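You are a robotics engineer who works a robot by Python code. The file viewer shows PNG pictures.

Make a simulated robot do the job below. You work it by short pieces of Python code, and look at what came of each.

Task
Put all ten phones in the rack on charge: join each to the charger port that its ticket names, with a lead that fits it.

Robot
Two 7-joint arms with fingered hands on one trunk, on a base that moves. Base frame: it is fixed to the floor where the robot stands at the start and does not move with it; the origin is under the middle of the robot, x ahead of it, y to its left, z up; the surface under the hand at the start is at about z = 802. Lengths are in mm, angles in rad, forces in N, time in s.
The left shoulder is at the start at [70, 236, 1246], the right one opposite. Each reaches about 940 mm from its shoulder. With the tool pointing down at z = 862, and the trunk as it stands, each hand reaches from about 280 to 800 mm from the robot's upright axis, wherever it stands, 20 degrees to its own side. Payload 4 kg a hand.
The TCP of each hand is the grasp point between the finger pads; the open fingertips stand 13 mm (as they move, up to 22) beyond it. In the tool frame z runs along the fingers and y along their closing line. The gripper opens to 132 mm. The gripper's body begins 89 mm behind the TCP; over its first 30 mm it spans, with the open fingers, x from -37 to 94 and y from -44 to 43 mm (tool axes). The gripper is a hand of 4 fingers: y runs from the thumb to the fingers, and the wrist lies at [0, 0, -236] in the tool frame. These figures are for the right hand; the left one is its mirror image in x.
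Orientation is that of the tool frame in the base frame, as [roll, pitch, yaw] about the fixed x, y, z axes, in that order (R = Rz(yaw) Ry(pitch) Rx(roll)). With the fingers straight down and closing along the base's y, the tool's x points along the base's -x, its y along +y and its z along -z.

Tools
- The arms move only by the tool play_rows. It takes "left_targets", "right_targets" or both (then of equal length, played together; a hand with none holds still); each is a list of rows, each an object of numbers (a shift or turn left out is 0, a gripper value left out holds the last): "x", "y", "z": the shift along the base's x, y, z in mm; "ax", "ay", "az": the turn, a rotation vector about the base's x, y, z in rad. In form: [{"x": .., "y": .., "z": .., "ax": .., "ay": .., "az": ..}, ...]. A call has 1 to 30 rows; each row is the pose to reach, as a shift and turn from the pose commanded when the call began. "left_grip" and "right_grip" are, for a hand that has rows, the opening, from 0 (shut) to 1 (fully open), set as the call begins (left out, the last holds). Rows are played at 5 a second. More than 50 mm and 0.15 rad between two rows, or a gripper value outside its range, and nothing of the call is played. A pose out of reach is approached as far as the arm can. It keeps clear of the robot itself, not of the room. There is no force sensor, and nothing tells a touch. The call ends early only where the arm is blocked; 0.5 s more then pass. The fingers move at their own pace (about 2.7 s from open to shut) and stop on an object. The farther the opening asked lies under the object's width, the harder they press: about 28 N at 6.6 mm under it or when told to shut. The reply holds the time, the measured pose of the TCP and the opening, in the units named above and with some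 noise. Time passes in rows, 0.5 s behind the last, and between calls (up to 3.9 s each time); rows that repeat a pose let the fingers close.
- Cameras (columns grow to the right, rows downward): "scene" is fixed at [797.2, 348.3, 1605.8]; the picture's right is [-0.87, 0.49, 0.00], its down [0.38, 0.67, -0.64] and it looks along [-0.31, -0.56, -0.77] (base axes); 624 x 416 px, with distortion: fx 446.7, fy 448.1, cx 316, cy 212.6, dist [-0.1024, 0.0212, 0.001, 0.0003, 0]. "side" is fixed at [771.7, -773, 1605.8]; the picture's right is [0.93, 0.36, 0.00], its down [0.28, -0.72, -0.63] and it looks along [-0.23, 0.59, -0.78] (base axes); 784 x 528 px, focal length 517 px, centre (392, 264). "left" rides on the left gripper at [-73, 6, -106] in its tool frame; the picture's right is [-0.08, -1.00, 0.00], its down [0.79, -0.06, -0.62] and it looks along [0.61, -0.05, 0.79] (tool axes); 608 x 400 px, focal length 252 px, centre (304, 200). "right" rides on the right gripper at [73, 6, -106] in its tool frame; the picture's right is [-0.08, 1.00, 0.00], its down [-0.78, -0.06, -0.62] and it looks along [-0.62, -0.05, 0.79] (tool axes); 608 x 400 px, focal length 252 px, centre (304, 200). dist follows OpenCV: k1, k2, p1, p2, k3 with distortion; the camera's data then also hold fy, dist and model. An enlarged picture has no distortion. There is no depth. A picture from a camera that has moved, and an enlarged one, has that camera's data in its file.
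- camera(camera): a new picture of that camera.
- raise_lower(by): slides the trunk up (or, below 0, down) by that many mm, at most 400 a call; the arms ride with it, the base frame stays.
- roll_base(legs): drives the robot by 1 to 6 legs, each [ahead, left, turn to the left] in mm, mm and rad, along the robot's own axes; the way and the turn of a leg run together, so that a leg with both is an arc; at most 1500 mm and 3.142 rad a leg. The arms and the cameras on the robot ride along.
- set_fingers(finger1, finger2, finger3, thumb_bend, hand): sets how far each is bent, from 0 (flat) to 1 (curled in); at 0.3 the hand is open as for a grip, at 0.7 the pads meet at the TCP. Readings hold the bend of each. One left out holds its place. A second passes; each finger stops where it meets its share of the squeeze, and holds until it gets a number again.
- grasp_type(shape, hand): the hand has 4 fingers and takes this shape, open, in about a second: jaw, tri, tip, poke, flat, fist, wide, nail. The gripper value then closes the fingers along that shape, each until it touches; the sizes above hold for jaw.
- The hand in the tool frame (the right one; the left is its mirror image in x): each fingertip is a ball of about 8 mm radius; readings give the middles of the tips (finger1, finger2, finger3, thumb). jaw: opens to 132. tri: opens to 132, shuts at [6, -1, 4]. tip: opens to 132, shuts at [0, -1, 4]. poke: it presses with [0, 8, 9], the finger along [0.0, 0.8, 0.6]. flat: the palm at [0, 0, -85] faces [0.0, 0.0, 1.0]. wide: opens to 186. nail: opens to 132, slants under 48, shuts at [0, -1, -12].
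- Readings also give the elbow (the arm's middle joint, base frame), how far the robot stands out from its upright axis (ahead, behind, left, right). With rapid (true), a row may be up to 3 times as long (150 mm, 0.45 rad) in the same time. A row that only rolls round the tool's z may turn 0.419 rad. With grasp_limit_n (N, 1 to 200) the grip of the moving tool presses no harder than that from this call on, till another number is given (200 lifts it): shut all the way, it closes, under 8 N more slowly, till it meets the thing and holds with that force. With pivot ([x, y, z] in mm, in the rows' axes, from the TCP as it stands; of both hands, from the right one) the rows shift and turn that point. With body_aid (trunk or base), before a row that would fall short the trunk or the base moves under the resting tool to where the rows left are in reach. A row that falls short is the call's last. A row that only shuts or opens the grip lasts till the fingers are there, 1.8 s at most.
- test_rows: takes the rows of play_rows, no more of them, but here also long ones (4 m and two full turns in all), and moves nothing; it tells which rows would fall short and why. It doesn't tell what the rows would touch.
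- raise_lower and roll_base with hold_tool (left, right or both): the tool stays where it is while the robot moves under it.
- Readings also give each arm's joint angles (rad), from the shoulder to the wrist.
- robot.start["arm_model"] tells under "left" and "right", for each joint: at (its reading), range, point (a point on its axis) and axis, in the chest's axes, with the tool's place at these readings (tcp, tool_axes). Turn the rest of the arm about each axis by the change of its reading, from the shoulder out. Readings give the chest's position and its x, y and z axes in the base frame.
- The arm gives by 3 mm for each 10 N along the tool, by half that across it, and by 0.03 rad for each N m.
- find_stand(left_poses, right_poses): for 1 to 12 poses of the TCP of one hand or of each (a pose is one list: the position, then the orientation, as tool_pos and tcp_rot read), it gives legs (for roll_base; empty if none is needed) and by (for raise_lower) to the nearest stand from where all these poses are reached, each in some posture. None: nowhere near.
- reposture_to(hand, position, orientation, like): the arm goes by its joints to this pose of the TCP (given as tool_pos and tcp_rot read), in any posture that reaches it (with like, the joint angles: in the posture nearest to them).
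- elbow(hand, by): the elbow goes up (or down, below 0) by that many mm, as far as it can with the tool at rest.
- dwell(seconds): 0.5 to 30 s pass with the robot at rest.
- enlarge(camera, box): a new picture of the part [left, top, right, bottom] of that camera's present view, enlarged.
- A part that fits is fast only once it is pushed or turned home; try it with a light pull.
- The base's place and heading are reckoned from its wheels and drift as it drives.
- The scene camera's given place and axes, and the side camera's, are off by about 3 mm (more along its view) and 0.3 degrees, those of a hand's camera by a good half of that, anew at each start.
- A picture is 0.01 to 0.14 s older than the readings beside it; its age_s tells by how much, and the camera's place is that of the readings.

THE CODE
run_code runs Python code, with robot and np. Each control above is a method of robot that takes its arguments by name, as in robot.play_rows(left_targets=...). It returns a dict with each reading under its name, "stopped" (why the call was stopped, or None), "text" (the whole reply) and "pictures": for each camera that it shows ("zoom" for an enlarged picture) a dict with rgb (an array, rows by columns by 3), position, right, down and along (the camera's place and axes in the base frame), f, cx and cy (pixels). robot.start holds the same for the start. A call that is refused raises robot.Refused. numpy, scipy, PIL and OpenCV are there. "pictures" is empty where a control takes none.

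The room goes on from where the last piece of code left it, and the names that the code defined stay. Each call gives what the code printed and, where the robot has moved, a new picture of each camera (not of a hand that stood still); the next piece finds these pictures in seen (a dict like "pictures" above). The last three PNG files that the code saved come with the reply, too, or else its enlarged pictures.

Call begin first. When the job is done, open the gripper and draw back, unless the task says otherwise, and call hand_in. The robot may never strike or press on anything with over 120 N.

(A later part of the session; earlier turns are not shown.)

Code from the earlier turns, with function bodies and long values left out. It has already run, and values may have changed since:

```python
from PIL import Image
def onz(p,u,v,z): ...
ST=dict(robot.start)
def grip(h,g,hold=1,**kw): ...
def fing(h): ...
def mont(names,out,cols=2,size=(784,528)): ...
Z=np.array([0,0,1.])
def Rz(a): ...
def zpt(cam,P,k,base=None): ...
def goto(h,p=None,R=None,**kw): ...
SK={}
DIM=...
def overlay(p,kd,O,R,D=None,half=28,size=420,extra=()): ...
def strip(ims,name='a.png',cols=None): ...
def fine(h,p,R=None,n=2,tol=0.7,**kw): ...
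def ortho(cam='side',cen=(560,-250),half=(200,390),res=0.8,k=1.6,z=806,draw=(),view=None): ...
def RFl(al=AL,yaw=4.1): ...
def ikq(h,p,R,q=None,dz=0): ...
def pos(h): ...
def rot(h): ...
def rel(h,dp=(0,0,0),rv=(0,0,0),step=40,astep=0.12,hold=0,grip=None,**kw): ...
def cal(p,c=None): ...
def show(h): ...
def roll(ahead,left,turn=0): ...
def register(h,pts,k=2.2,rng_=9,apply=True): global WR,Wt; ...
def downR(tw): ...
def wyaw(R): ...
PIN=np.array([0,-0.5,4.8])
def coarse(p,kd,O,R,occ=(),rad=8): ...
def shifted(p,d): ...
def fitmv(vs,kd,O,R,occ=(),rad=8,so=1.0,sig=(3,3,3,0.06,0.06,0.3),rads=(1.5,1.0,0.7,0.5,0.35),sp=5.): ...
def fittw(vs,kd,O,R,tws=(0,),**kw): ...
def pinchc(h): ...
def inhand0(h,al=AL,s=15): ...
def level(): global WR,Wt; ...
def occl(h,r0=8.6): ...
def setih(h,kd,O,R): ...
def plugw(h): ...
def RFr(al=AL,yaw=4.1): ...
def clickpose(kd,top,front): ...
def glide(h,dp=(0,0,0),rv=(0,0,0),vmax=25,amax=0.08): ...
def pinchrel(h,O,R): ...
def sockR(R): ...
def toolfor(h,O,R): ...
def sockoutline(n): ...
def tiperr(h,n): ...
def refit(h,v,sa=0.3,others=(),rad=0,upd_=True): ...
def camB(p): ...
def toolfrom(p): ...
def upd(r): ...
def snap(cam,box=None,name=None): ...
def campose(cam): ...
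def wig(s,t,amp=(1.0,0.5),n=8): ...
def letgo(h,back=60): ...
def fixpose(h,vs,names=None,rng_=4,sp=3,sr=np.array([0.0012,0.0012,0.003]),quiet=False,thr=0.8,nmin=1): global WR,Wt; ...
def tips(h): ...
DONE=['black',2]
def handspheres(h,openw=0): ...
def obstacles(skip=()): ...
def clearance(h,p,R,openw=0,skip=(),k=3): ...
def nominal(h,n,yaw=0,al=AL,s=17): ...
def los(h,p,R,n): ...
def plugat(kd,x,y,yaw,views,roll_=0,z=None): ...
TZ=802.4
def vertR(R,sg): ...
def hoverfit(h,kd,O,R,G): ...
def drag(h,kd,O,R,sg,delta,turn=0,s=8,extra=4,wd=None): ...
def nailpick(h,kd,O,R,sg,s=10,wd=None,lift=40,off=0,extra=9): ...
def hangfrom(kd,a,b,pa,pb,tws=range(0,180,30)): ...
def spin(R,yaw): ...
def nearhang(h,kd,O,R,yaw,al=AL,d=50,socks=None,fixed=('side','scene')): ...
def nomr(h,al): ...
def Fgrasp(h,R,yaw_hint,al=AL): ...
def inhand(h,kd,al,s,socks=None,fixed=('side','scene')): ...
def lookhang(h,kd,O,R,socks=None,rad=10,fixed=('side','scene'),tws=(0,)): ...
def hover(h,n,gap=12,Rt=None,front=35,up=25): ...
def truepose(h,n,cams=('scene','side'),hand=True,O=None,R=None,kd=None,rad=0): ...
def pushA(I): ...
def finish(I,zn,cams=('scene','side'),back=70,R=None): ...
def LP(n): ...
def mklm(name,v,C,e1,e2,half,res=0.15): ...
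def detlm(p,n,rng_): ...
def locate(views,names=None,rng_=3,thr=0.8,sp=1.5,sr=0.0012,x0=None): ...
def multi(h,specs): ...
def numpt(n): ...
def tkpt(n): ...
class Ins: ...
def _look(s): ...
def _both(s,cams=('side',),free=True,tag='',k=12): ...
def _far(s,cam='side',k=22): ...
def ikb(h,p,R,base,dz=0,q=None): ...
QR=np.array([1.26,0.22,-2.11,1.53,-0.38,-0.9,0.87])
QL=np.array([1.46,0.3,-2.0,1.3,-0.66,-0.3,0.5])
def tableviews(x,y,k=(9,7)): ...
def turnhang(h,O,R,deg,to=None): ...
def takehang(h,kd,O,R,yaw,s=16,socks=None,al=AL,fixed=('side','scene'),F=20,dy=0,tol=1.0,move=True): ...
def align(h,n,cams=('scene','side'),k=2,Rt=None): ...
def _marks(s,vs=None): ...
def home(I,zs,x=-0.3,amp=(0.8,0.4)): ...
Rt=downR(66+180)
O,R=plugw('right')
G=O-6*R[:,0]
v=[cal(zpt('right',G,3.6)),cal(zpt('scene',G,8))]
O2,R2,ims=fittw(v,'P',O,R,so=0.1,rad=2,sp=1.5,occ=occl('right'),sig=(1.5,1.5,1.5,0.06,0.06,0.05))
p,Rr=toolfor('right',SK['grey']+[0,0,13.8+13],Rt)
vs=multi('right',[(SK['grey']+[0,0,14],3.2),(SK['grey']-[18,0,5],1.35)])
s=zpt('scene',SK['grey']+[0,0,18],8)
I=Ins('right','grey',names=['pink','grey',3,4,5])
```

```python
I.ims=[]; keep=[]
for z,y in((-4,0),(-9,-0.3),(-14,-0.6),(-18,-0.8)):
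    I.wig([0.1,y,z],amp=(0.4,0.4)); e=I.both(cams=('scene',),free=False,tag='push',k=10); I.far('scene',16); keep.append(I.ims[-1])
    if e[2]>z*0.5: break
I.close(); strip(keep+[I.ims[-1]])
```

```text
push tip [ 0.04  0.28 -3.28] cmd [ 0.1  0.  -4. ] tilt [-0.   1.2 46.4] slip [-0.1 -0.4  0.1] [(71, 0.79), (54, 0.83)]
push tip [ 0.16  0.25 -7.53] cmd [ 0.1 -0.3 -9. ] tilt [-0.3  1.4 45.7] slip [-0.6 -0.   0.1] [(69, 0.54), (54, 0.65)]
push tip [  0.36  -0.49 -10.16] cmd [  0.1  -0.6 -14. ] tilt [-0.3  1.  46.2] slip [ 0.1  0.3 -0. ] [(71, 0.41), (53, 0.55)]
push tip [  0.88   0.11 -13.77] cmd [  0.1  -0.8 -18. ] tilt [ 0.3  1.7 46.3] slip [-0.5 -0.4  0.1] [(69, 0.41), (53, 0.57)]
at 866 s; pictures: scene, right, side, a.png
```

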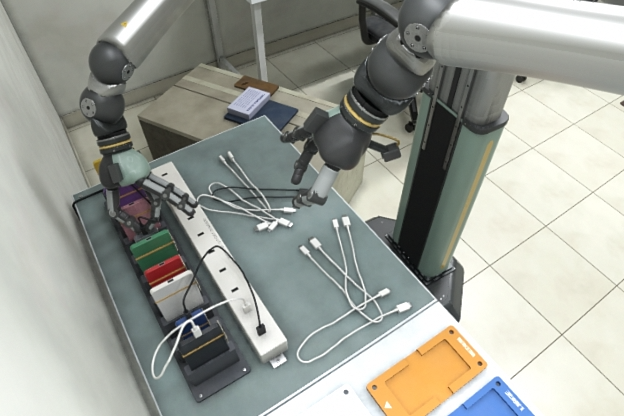

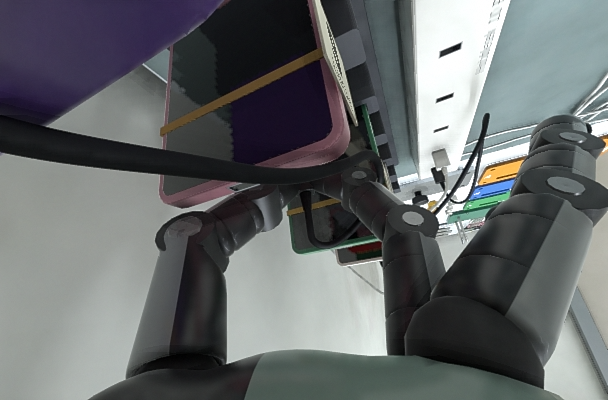

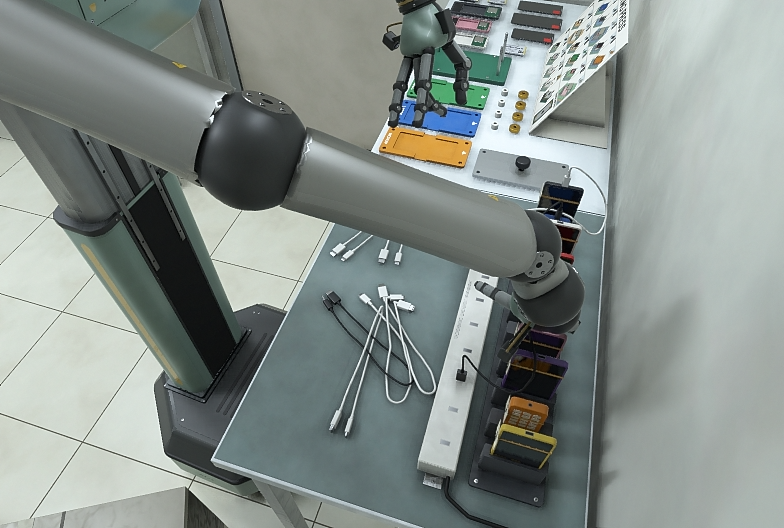

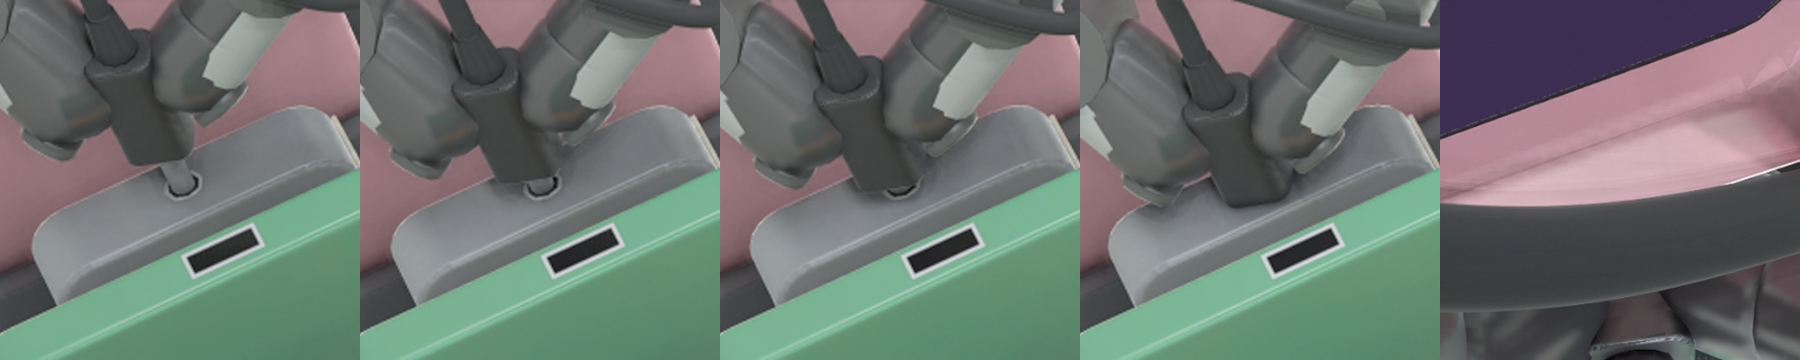

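```python
I.ims=[]; z0=pos('right')[2]
I.wig([0,-0.9,-21],amp=(0.3,0.3)); I.far('scene',16); z1=pos('right')[2]; print('further',z1-z0)
I.to([0,0,-12.3],step=1.5,hold=3); print('pull: hand rose',pos('right')[2]-z1); I.far('scene',16)
I.to([0,-0.3,-17],step=2,hold=1); I.to([0,0,-14.5],step=2,hold=1)
upd(robot.set_fingers(finger2=0.65,thumb_bend=0.65,hand='right')); fing('right')
hz=rot('right')[:,2]*[1,1,0]; hz/=np.linalg.norm(hz)
rel('right',-hz*5+[0,0,14],step=5); rel('right',-hz*20+[0,0,30],step=8); rel('right',-hz*15+[0,0,25],step=8)
I.far('scene',16); I.close(); strip(I.ims)
```

```text
further 0.2066858859381
pull: hand rose 3.200246924489761
right fingers w 109.8 bend [0.0, 0.65, 0.01, 0.65] tips [[23.3, 104.0, -14.2], [0.7, 16.1, 4.9], [-22.9, 103.3, -13.5], [0.3, -17.9, 4.5]] t 873.2
at 877 s; pictures: scene, right, side, a.png
```

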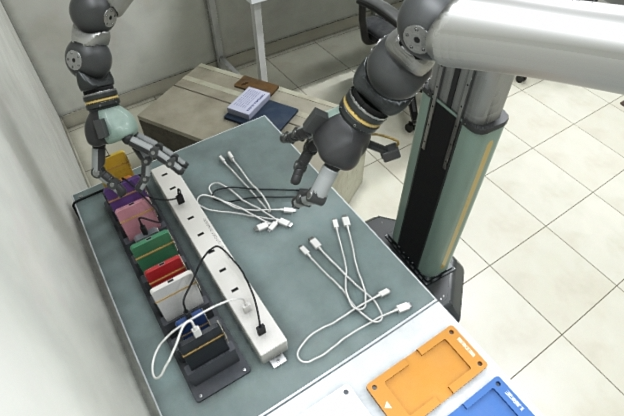

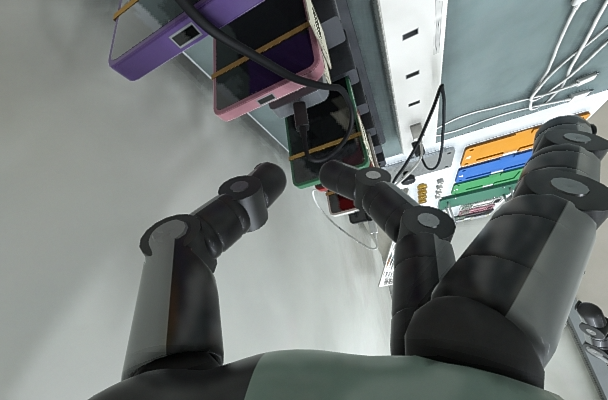

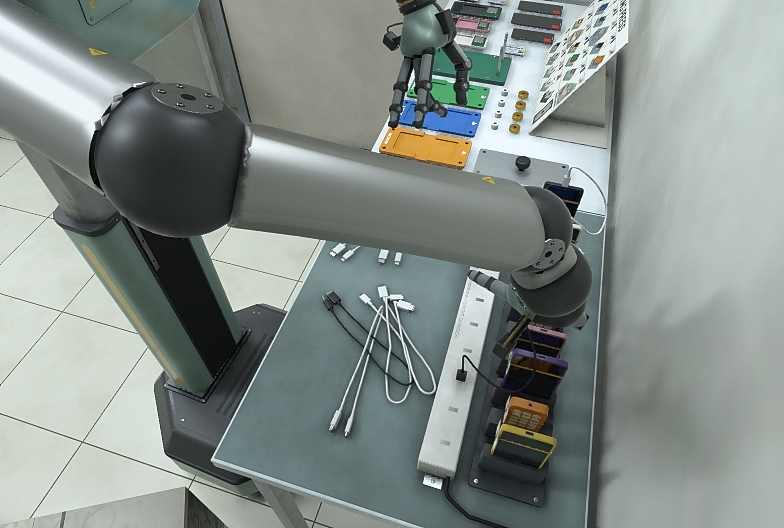

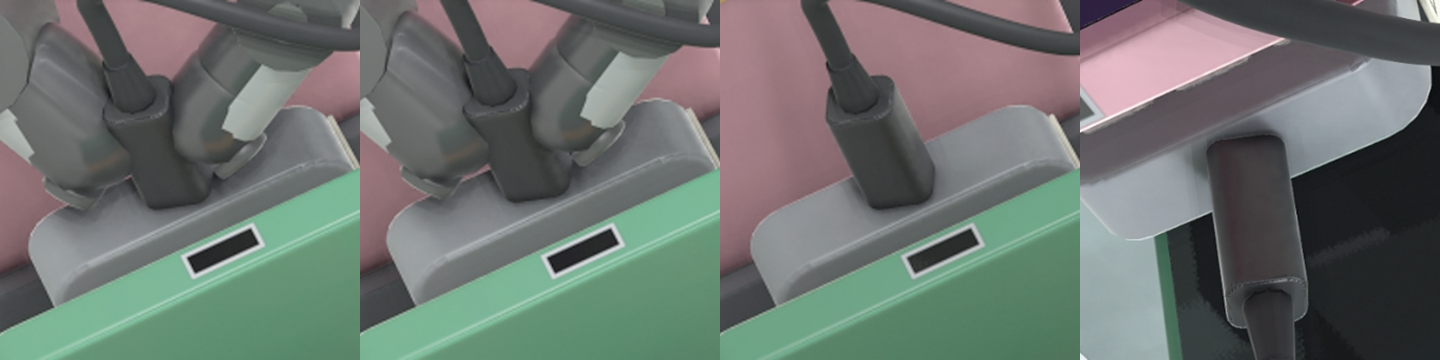

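```python
DONE.append('grey'); rel('right',(-20,-20,50),step=15)
r=goto('right',[640,-620,1130],RFr(60,40),step=30); level()
O,R,ims=truepose(None,'grey',hand=False,O=SK['grey'].copy(),R=downR(55),kd='P')
om,pv=ortho('side',cen=(540,-350),half=(160,220),res=0.4,k=2.4)
Image.fromarray(om).save('b.png'); c=zpt('side',SK['pink']-[40,0,0],3.5); d=zpt('scene',SK['pink']-[40,0,0],3.5); mont([c,d],'a.png')
```

```text
tip [  0.39  -0.5  -14.05] front [ 0.38 -0.38 -0.25] tilt [ 0.  -0.5 45.9] [(86, 0.77), (80, 0.61)]
at 881 s; pictures: scene, right, side, b.png, a.png
```

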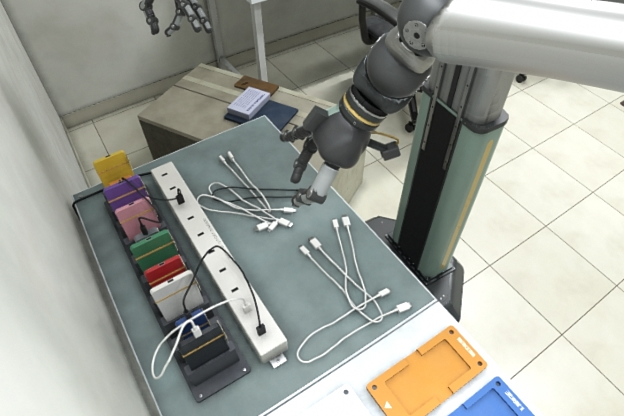

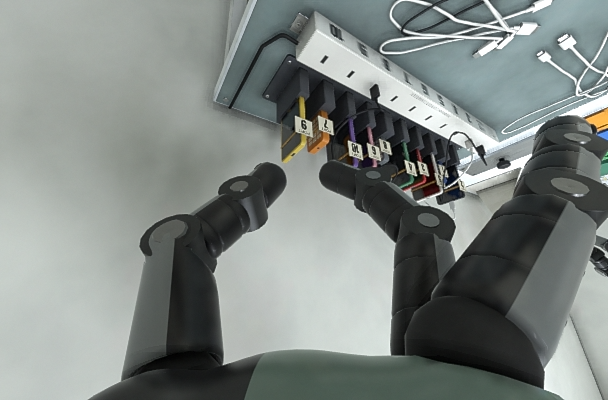

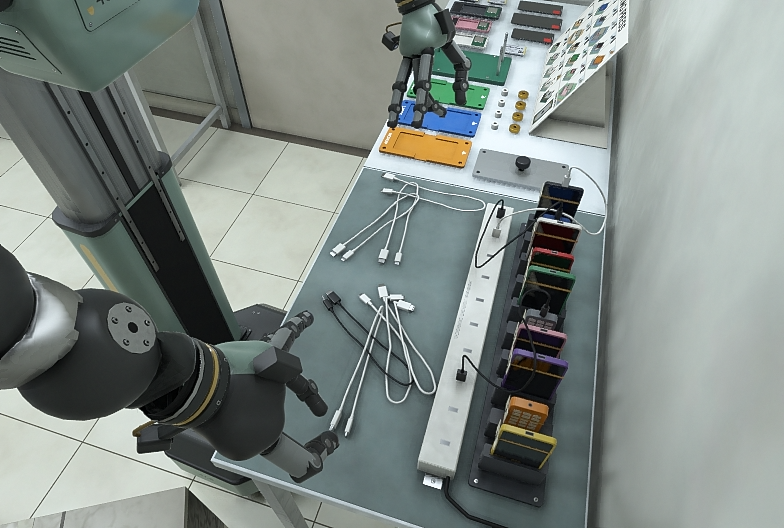

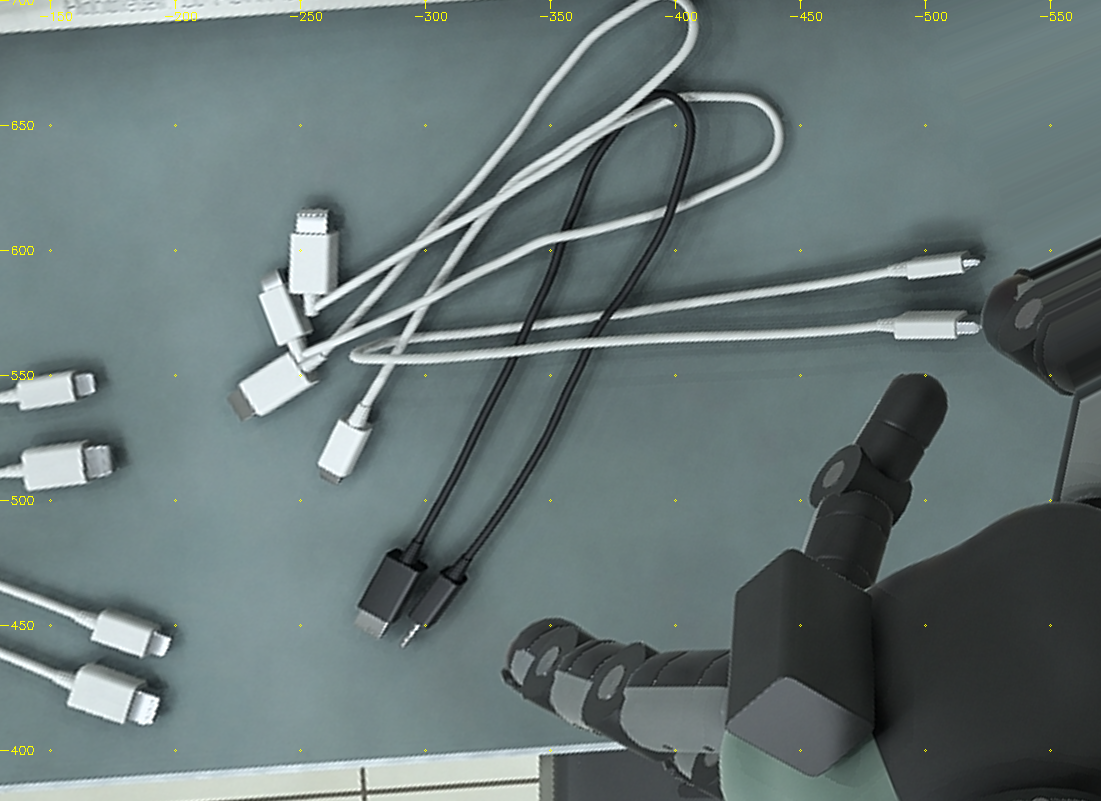

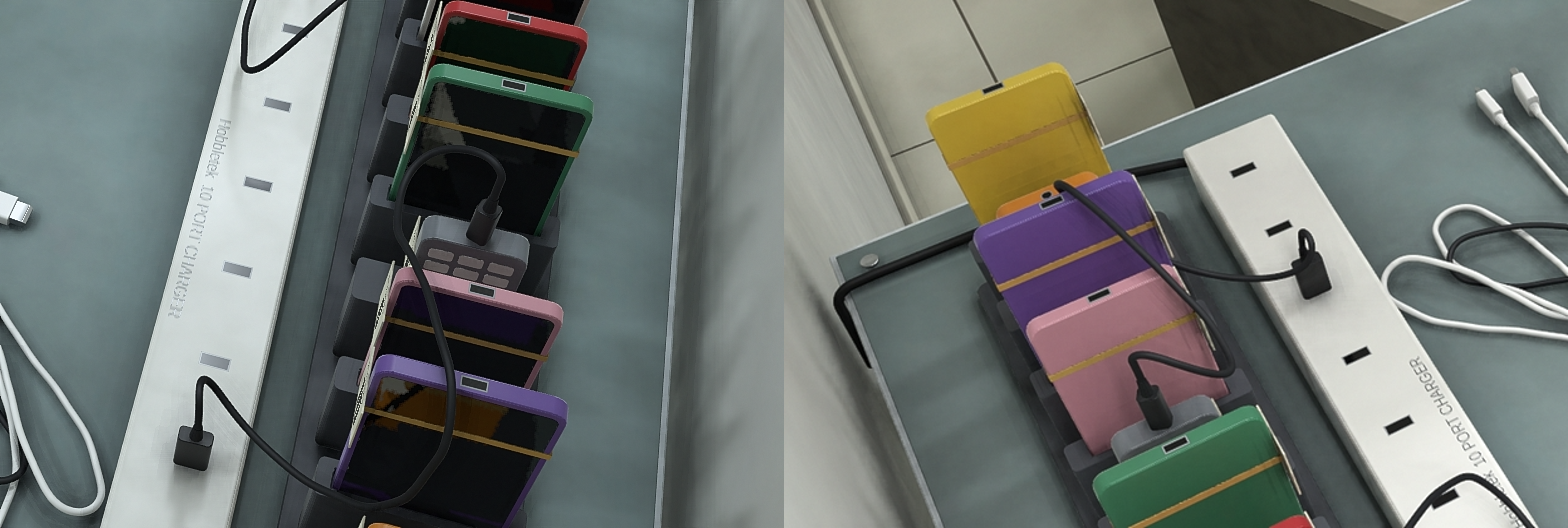

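```python
src='''
def drag(h,kd,O,R,sg,delta,turn=0,s=8,extra=4,wd=None,zc=9.5):
    wd=DIM[kd]['W'] if wd is None else wd
    Rg=vertR(R,sg); G=O-s*R[:,0]; G[2]=TZ+zc
    if ST[h+'_shape']!='tip': upd(robot.grasp_type(shape='tip',hand=h))
    grip(h,(wd+extra)/132,hold=10,grasp_limit_n=200)
    r=fine(h,G+[0,0,32]-Rg@PIN,Rg)
    if not r['ok']: return None
    O,R,im=hoverfit(h,kd,O,R,G); Rg=vertR(R,sg); G=O-s*R[:,0]; G[2]=TZ+zc
    fine(h,G+[0,0,12]-Rg@PIN,Rg,n=3)
    rel(h,G+[0,0,-0.5]-Rg@PIN-pos(h),step=4,hold=1); print(' down err',pos(h)+Rg@PIN-G)
    a=snap(h,[204,110,404,240])
    grip(h,0.0,hold=8,grasp_limit_n=4); print(' width',ST[h+'_width'])
    rel(h,delta,Z*np.radians(turn),step=5,astep=0.06,hold=1); b=snap(h,[204,110,404,240])
    grip(h,(wd+8)/132,hold=4); rel(h,(0,0,45),step=15)
    M=Rz(turn); mont([im,a,b],'a.png',cols=3,size=(500,360))
    return G*[1,1,0]+M@(O-G*[1,1,0])+delta,M@R
'''
open('fit9.py','a').write(src); exec(src)
print('pink',ikq('left',*nominal('left','pink',0),q=QL)[1:],'p6',ikq('right',*nominal('right',6,0),q=QR)[1:])
goto('right',[620,-640,1130]); 
tv=[cal(zpt('scene',[570,-505,806],8))]
O,R=plugat('A',570,-509,-89,tv,roll_=90)
Rg=vertR(R,1); r=goto('right',[O[0],O[1],940],Rg,step=25,astep=0.12); show('right')
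o=drag('right','A',O,R,1,delta=np.array([-28,-12,0.]),s=11,wd=8,extra=3,zc=14); print(o)
```

```text
pink (np.float64(0.0), 0.45, array([ 514.,  -53., 1284.])) p6 (np.float64(0.0), 0.71, array([ 455., -588., 1206.]))
A [ 572.67 -512.54  812.62] yaw -89.7 [(93, 0.89)]
right pos [ 570.3 -513.1  939.8] z [ 0. -0. -1.] x [ 0. -1.  0.] w 109.8 q [ 1.5   0.77 -2.08  1.89 -1.05 -0.22 -0.5 ] elb [ 463. -738. 1396.] t 885.9
 hover fit [ 572.59 -515.51  812.62] moved [-0.1 -3.  -0. ] yaw -89.5 [(108, 0.96)]
 down err [-1.01  0.87 -0.9 ]
 width 3.0
(array([ 544.59, -527.51,  812.62]), array([[ 0.01, -0.01, -1.  ],
       [-1.  , -0.  , -0.01],
       [-0.  ,  1.  , -0.01]]))
at 903 s; pictures: scene, right, side, a.png
```

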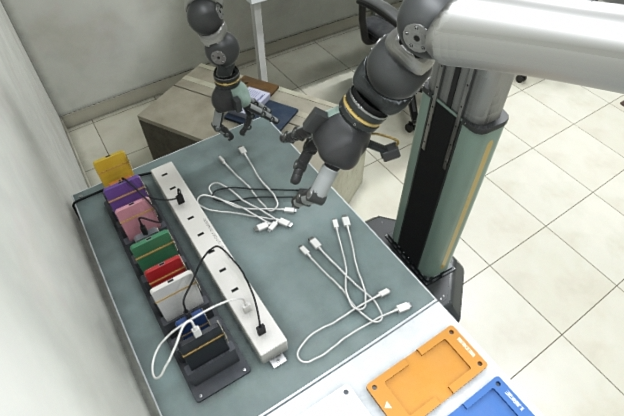

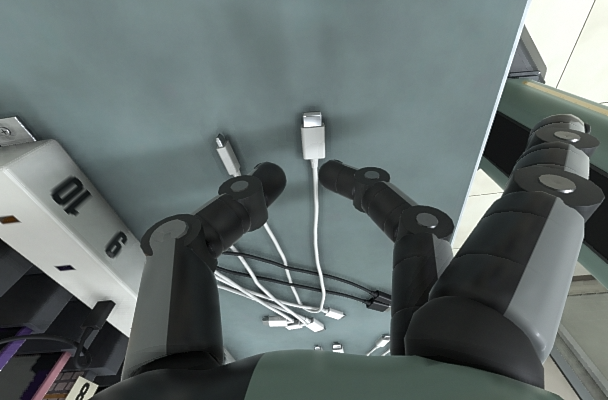

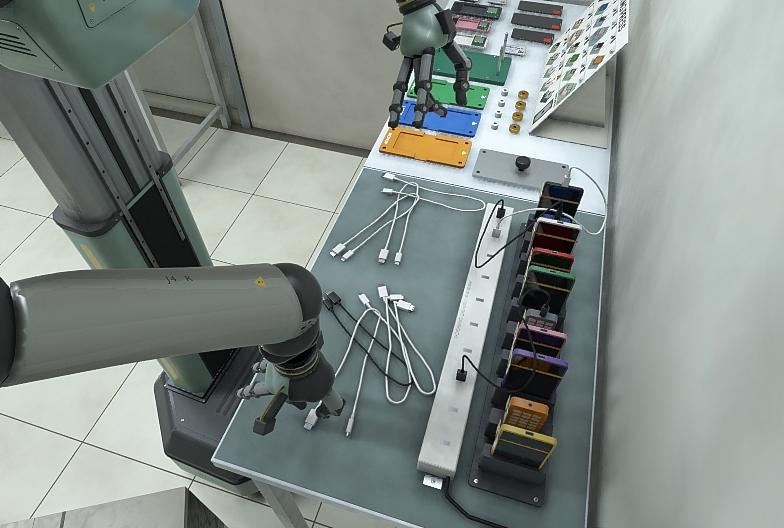

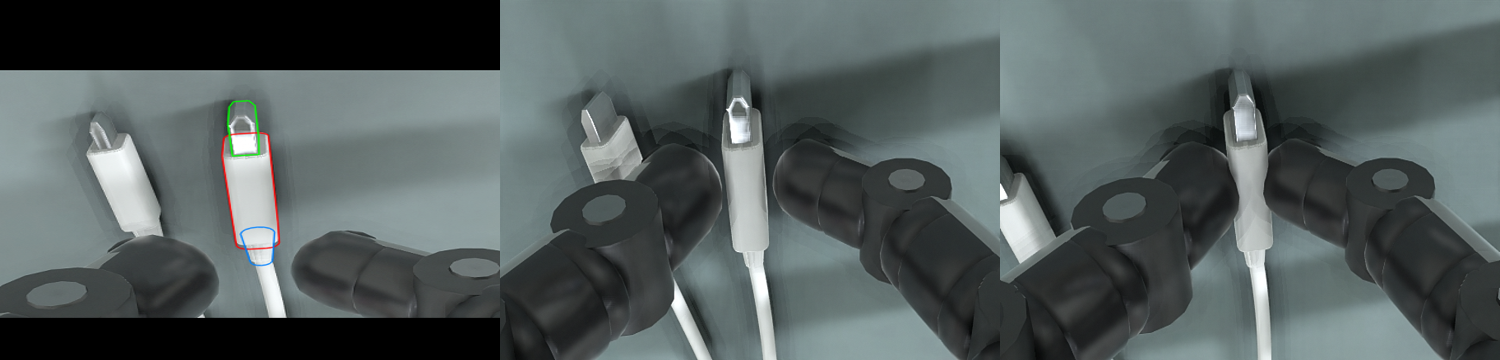

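```python
upd(robot.grasp_type(shape='tip',hand='left')); grip('left',0.3,hold=3,grasp_limit_n=200)
v=cal(zpt('right',[540,-520,806],3)); O,R=plugat('A',539,-527,-90,[v,cal(zpt('scene',[540,-520,806],8))])
o2=nailpick('right','A',O,R,1,s=12)
if o2 is not None and ST['right_width']>8:
    glide('right',np.array([560,-440,990])-pos('right'),vmax=28); glide('right',np.array([590,-300,1130])-pos('right'),vmax=28)
fing('right')
```

```text
A [ 534.85 -522.72  807.31] yaw -90.5 [(126, 0.87), (112, 0.81)]
 hover fit [ 535.33 -523.58  807.31] moved [ 0.5 -0.9 -0. ] yaw -90.3 [(120, 0.89)]
 down err [-0.28  0.91 -1.  ]
 width 12.8
 width 12.4
right nail w 9.8 bend [0.09, 0.73, 0.17, 0.56] tips [[22.3, 93.1, -4.7], [-0.2, 11.7, -10.5], [-23.7, 87.5, -2.2], [0.0, -15.8, -13.2]] t 926.0
at 926 s; pictures: scene, right, left, side, a.png
```

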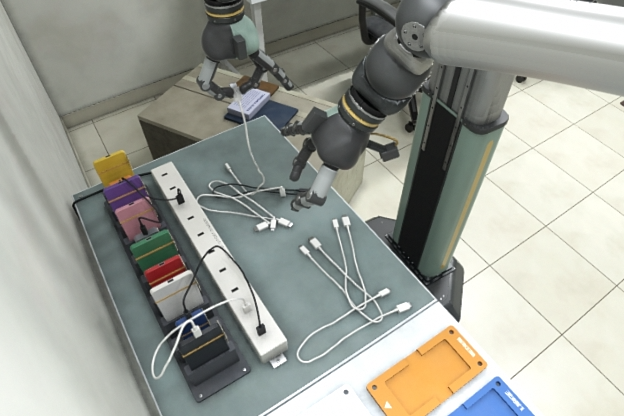

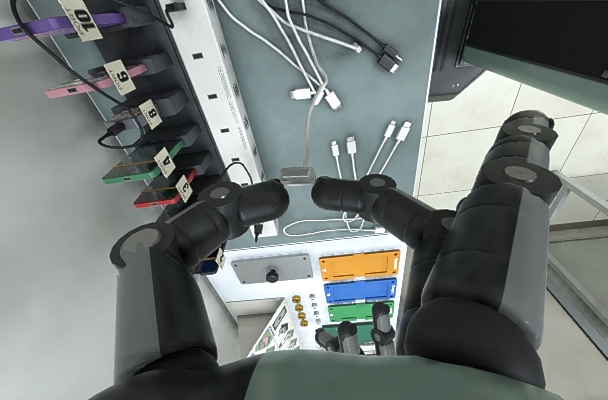

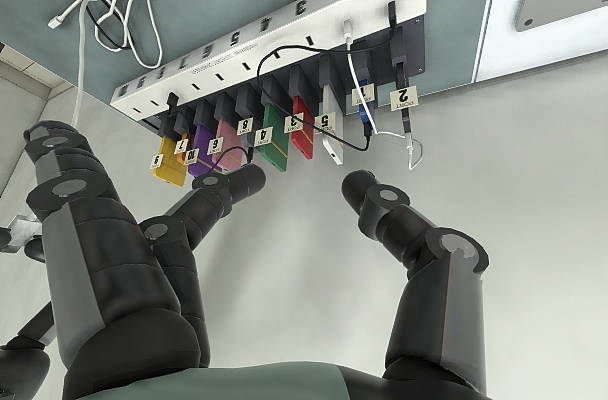

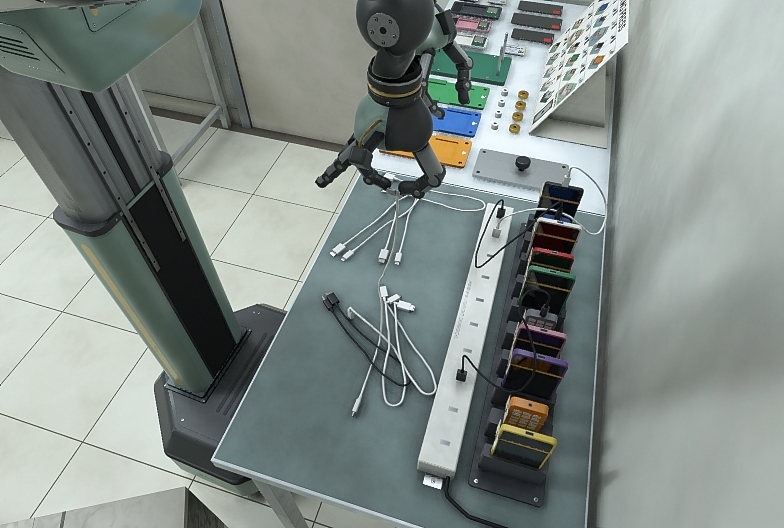

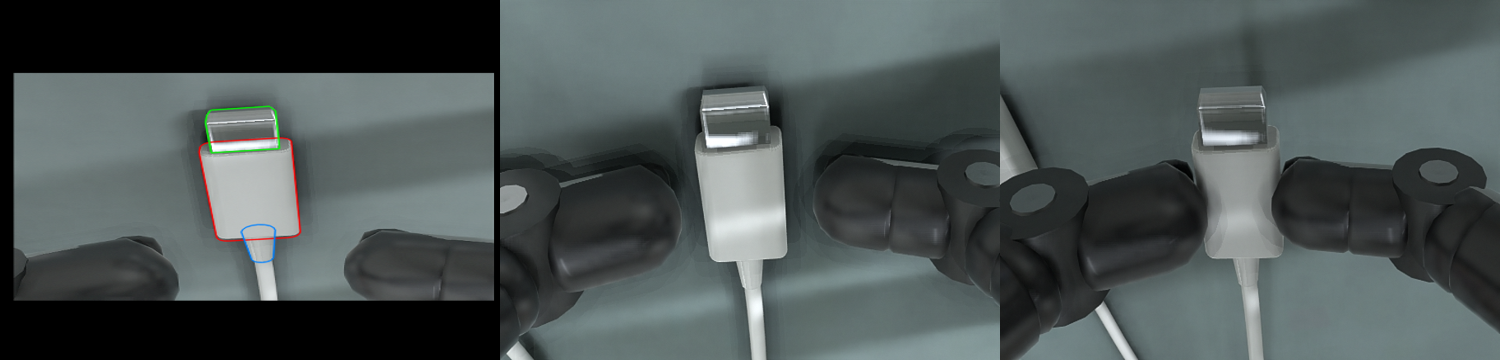

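```python
a=snap('right',[224,130,384,236]); 
glide('right',np.array([560,-190,900])-pos('right'),vmax=45); fing('right')
b=snap('right',[224,130,384,236]); c=zpt('side',pos('right')+[0,0,0],6); d=zpt('scene',pos('right'),6); mont([a,b,c,d],'a.png',size=(608,400))
```

```text
right nail w 8.8 bend [0.12, 0.73, 0.21, 0.56] tips [[23.2, 90.8, -3.6], [-0.2, 11.7, -10.5], [-23.0, 83.7, 1.2], [-0.3, -16.3, -11.6]] t 933.1
at 935 s; pictures: scene, right, side, a.png
```

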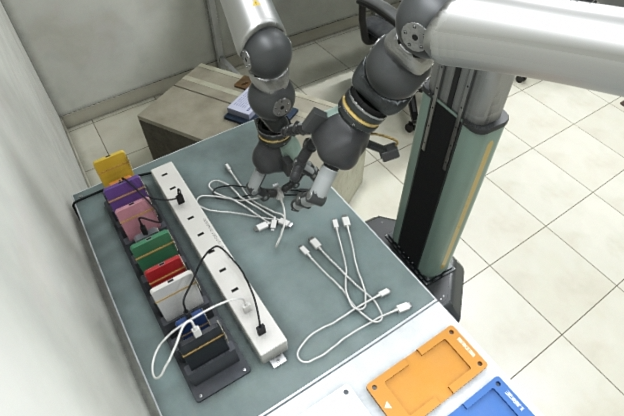

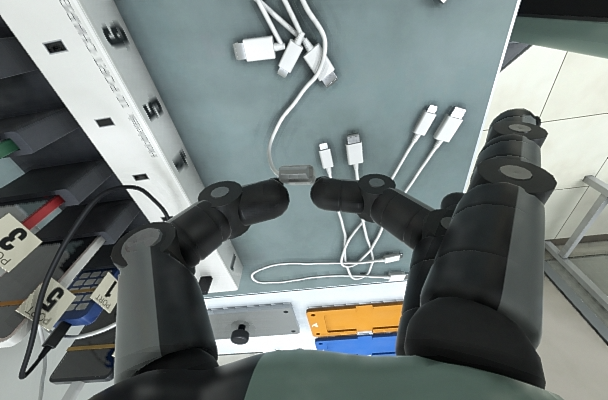

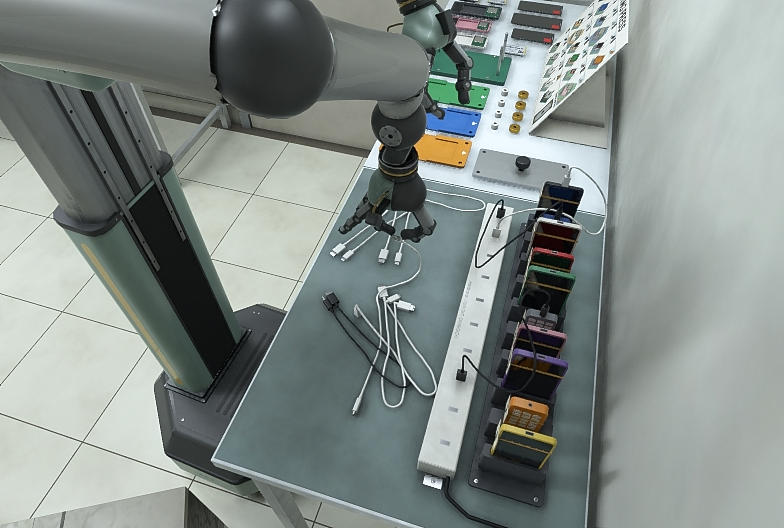

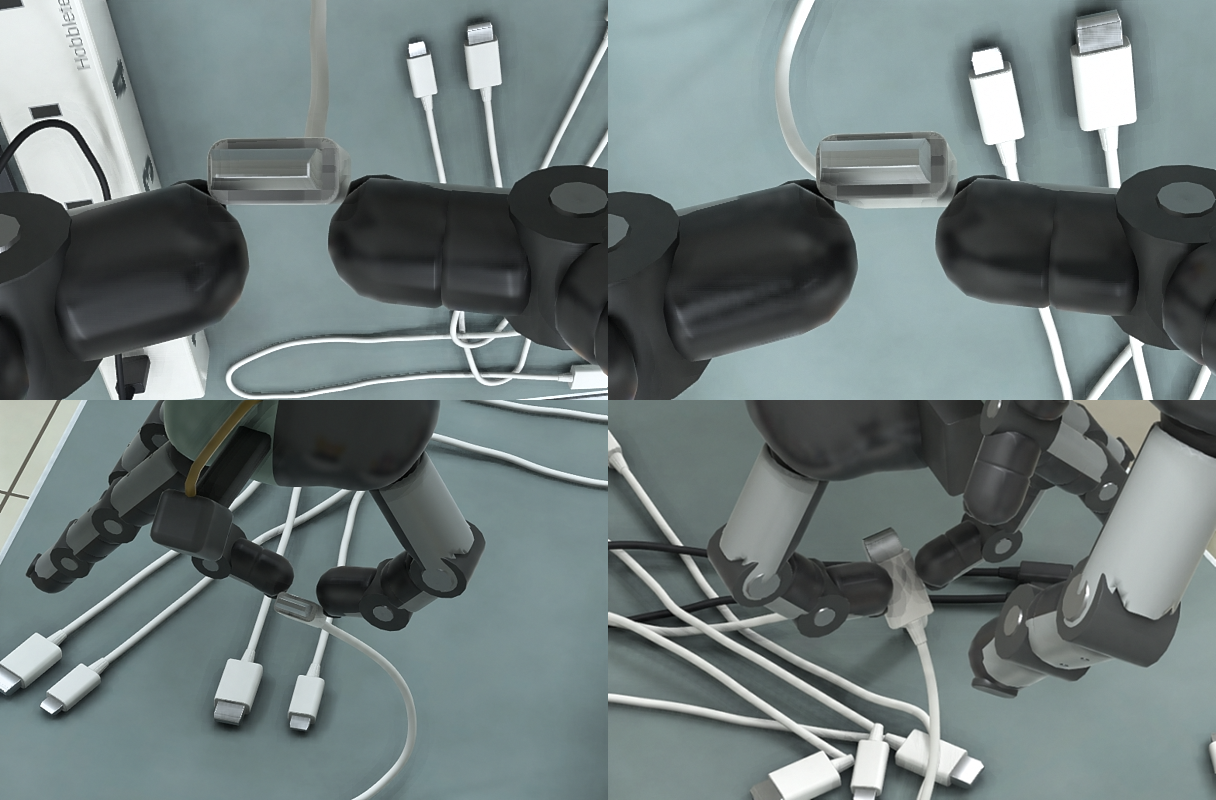

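```python
rel('left',(0,150,30),step=40)
glide('right',np.array([610,-150,850])-pos('right'),vmax=22); glide('right',np.array([615,-110,822])-pos('right'),vmax=14); fing('right')
a=snap('right',[204,110,404,242])
grip('right',0.25,hold=5,grasp_limit_n=200); rel('right',(0,0,70),step=15)
b=snap('right'); mont([a,b],'a.png',size=(608,400))
```

```text
right nail w 8.7 bend [0.12, 0.73, 0.21, 0.56] tips [[23.2, 90.8, -3.6], [-0.2, 11.7, -10.5], [-23.0, 83.7, 1.2], [-0.3, -16.3, -11.6]] t 945.2
at 951 s; pictures: scene, right, left, side, a.png
```

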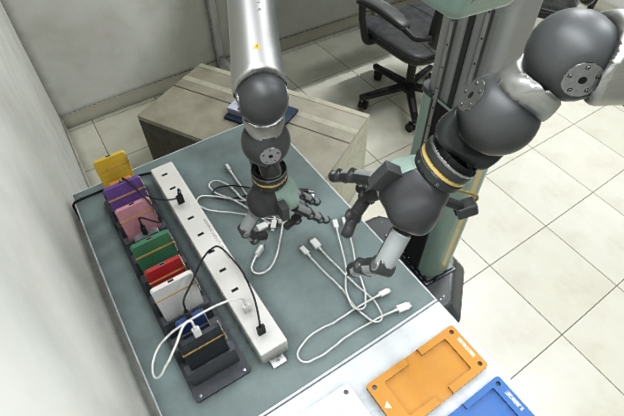

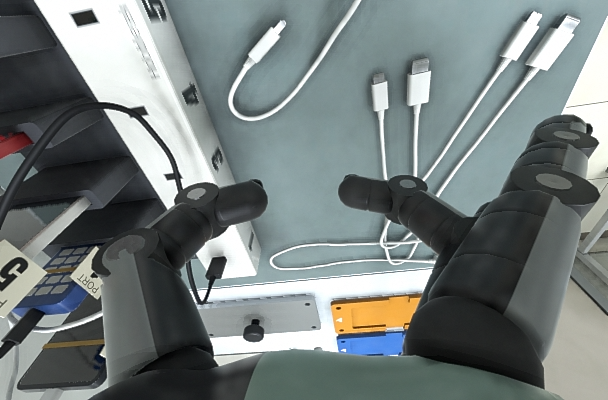

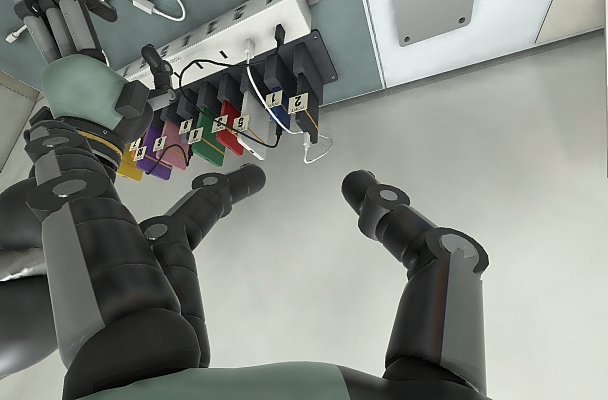

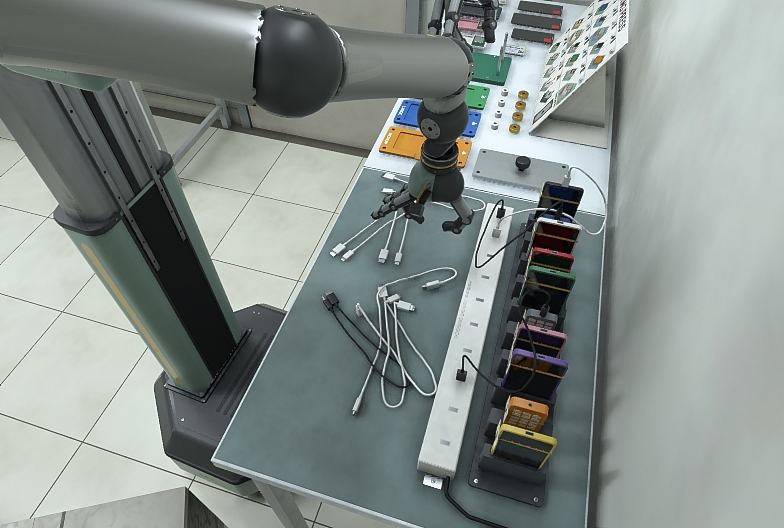

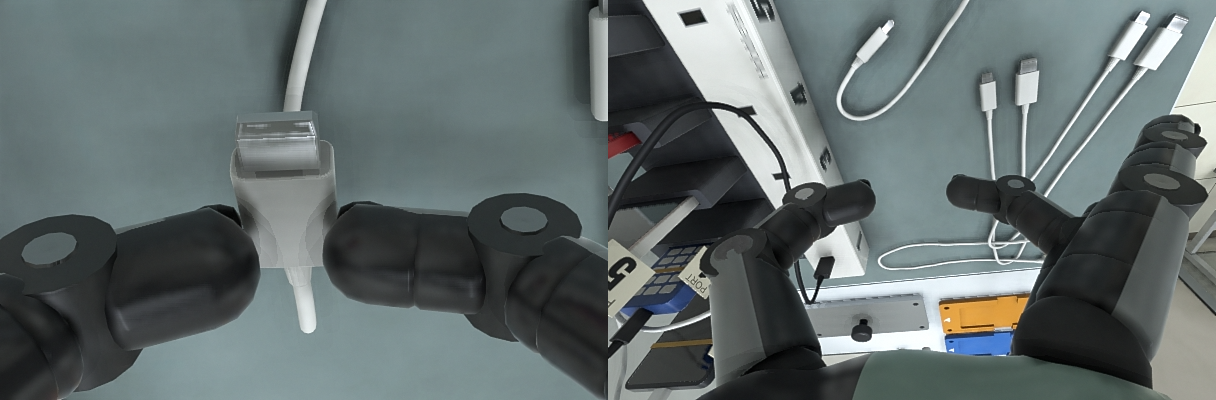

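```python
src='''
def edgepick(h,kd,O,R,sg,s=13,F=15,lift=40):
    wd=DIM[kd]['T']; zc=9.3
    if ST[h+'_shape']!='tip': upd(robot.grasp_type(shape='tip',hand=h))
    grip(h,(wd+7)/132,hold=10,grasp_limit_n=200)
    Rg=vertR(R,sg); G=O-s*R[:,0]; G[2]=TZ+zc
    r=fine(h,G+[0,0,32]-Rg@PIN,Rg)
    if not r['ok']: return None
    O,R,im=hoverfit(h,kd,O,R,G); Rg=vertR(R,sg); G=O-s*R[:,0]; G[2]=TZ+zc
    fine(h,G+[0,0,18]-Rg@PIN,Rg,n=3)
    rel(h,G+[0,0,-0.7]-Rg@PIN-pos(h),step=4,hold=1); print(' down err',pos(h)+Rg@PIN-G)
    a=snap(h,[204,110,404,240])
    grip(h,0.0,hold=8,grasp_limit_n=5); print(' width',ST[h+'_width'])
    rel(h,(0,0,lift),step=8,hold=1); grip(h,0.0,hold=2,grasp_limit_n=F); print(' width',ST[h+'_width']); b=snap(h,[204,110,404,240])
    mont([im,a,b],'a.png',cols=3,size=(500,360)); return O,R
'''
open('fit9.py','a').write(src); exec(src)
v=cal(snap('right')); P0=onz(v,275,33,811); P1=onz(v,252,57,811); print(P0,P1)
yw=np.degrees(np.arctan2(*(P0-P1)[[1,0]]))
tv=[cal(zpt('right',P0,4)),cal(zpt('side',P0,9))]
O,R=plugat('A',P0[0],P0[1],yw,tv,roll_=90); strip([overlay(x,'A',O,R) for x in tv],'b.png')
```

```text
[ 623.79 -199.84  811.  ] [ 643.02 -186.56  811.  ]
A [ 622.93 -201.05  810.12] yaw -141.4 [(125, 0.48), (132, 0.8)]
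at 956 s; pictures: b.png
```

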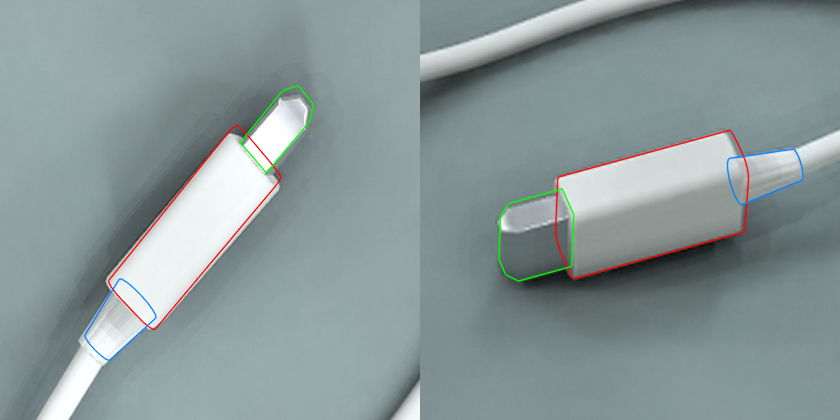

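```python
o2=edgepick('right','A',O,R,1,s=15,F=15)
if o2 is not None and ST['right_width']>1:
    glide('right',np.array([610,-200,1000])-pos('right'),vmax=30); glide('right',np.array([610,-170,1130])-pos('right'),vmax=22)
fing('right')
a=zpt('side',[590,-330,830],3.2); b=zpt('scene',[590,-330,830],3.2); mont([a,b],'b.png')
```

```text
hover fit [ 623.46 -200.44  810.12] moved [0.5 0.6 0. ] yaw -142.2 [(110, 0.58)]
 down err [0.92 1.51 0.1 ]
 width 3.6
 width 2.5
right tip w 2.4 bend [0.26, 0.7, 0.26, 0.69] tips [[23.2, 78.0, 3.4], [-0.3, 9.0, 4.9], [-23.2, 77.8, 3.4], [0.9, -10.3, 3.0]] t 986.7
at 988 s; pictures: scene, right, side, a.png, b.png
```

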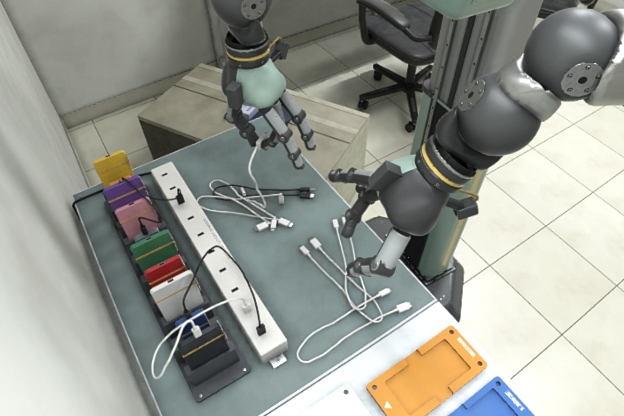

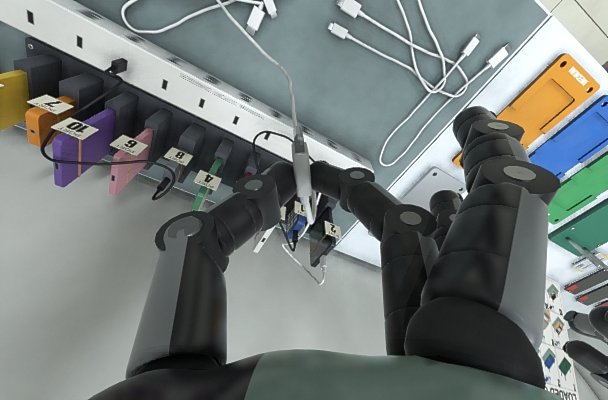

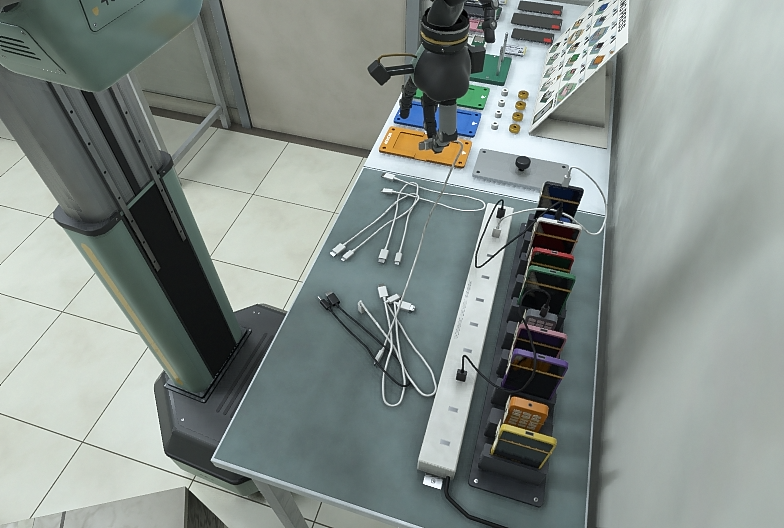

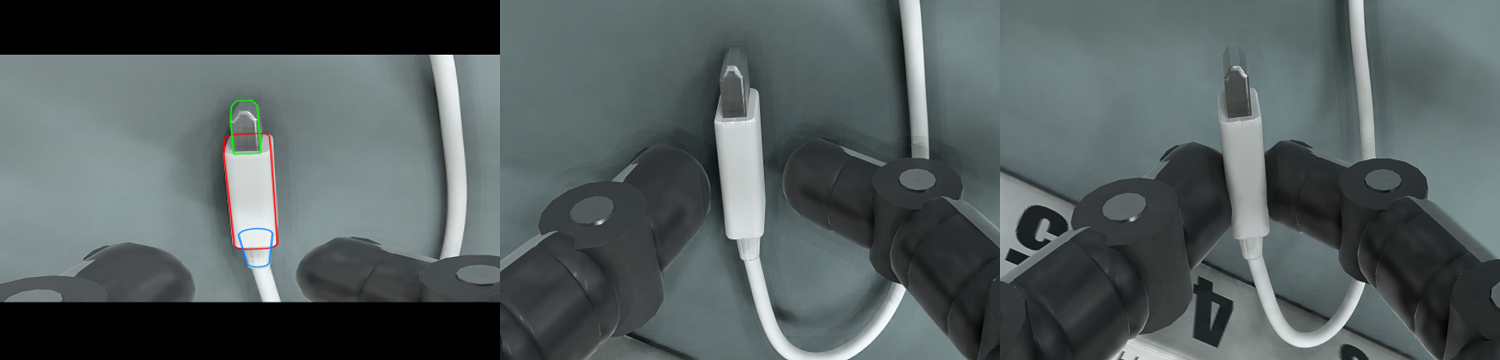

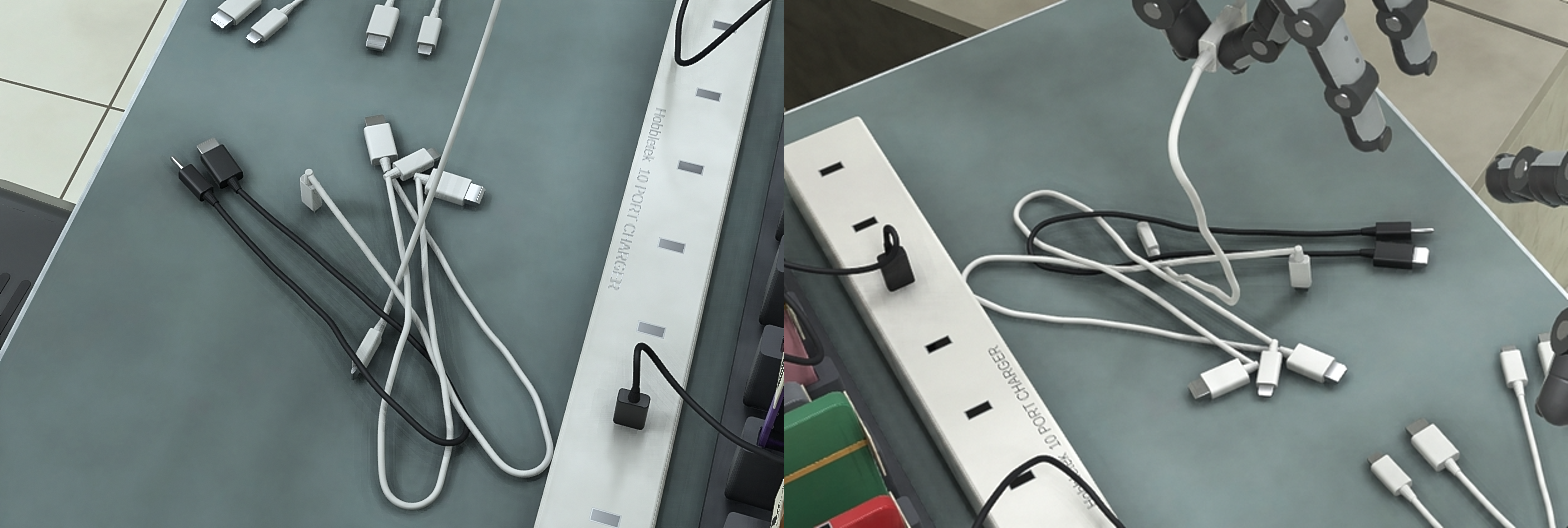

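```python
rel('left',(0,100,0),step=40)
glide('right',np.array([620,-110,1165])-pos('right'),vmax=10); fing('right')
a=zpt('side',[590,-300,830],3.2); b=zpt('scene',[590,-300,830],3.2); mont([a,b],'b.png')
```

```text
right tip w 2.4 bend [0.26, 0.7, 0.26, 0.69] tips [[23.2, 78.0, 3.4], [-0.3, 9.0, 4.9], [-23.2, 77.8, 3.4], [0.9, -10.3, 3.0]] t 997.0
at 998 s; pictures: scene, right, left, side, b.png
```

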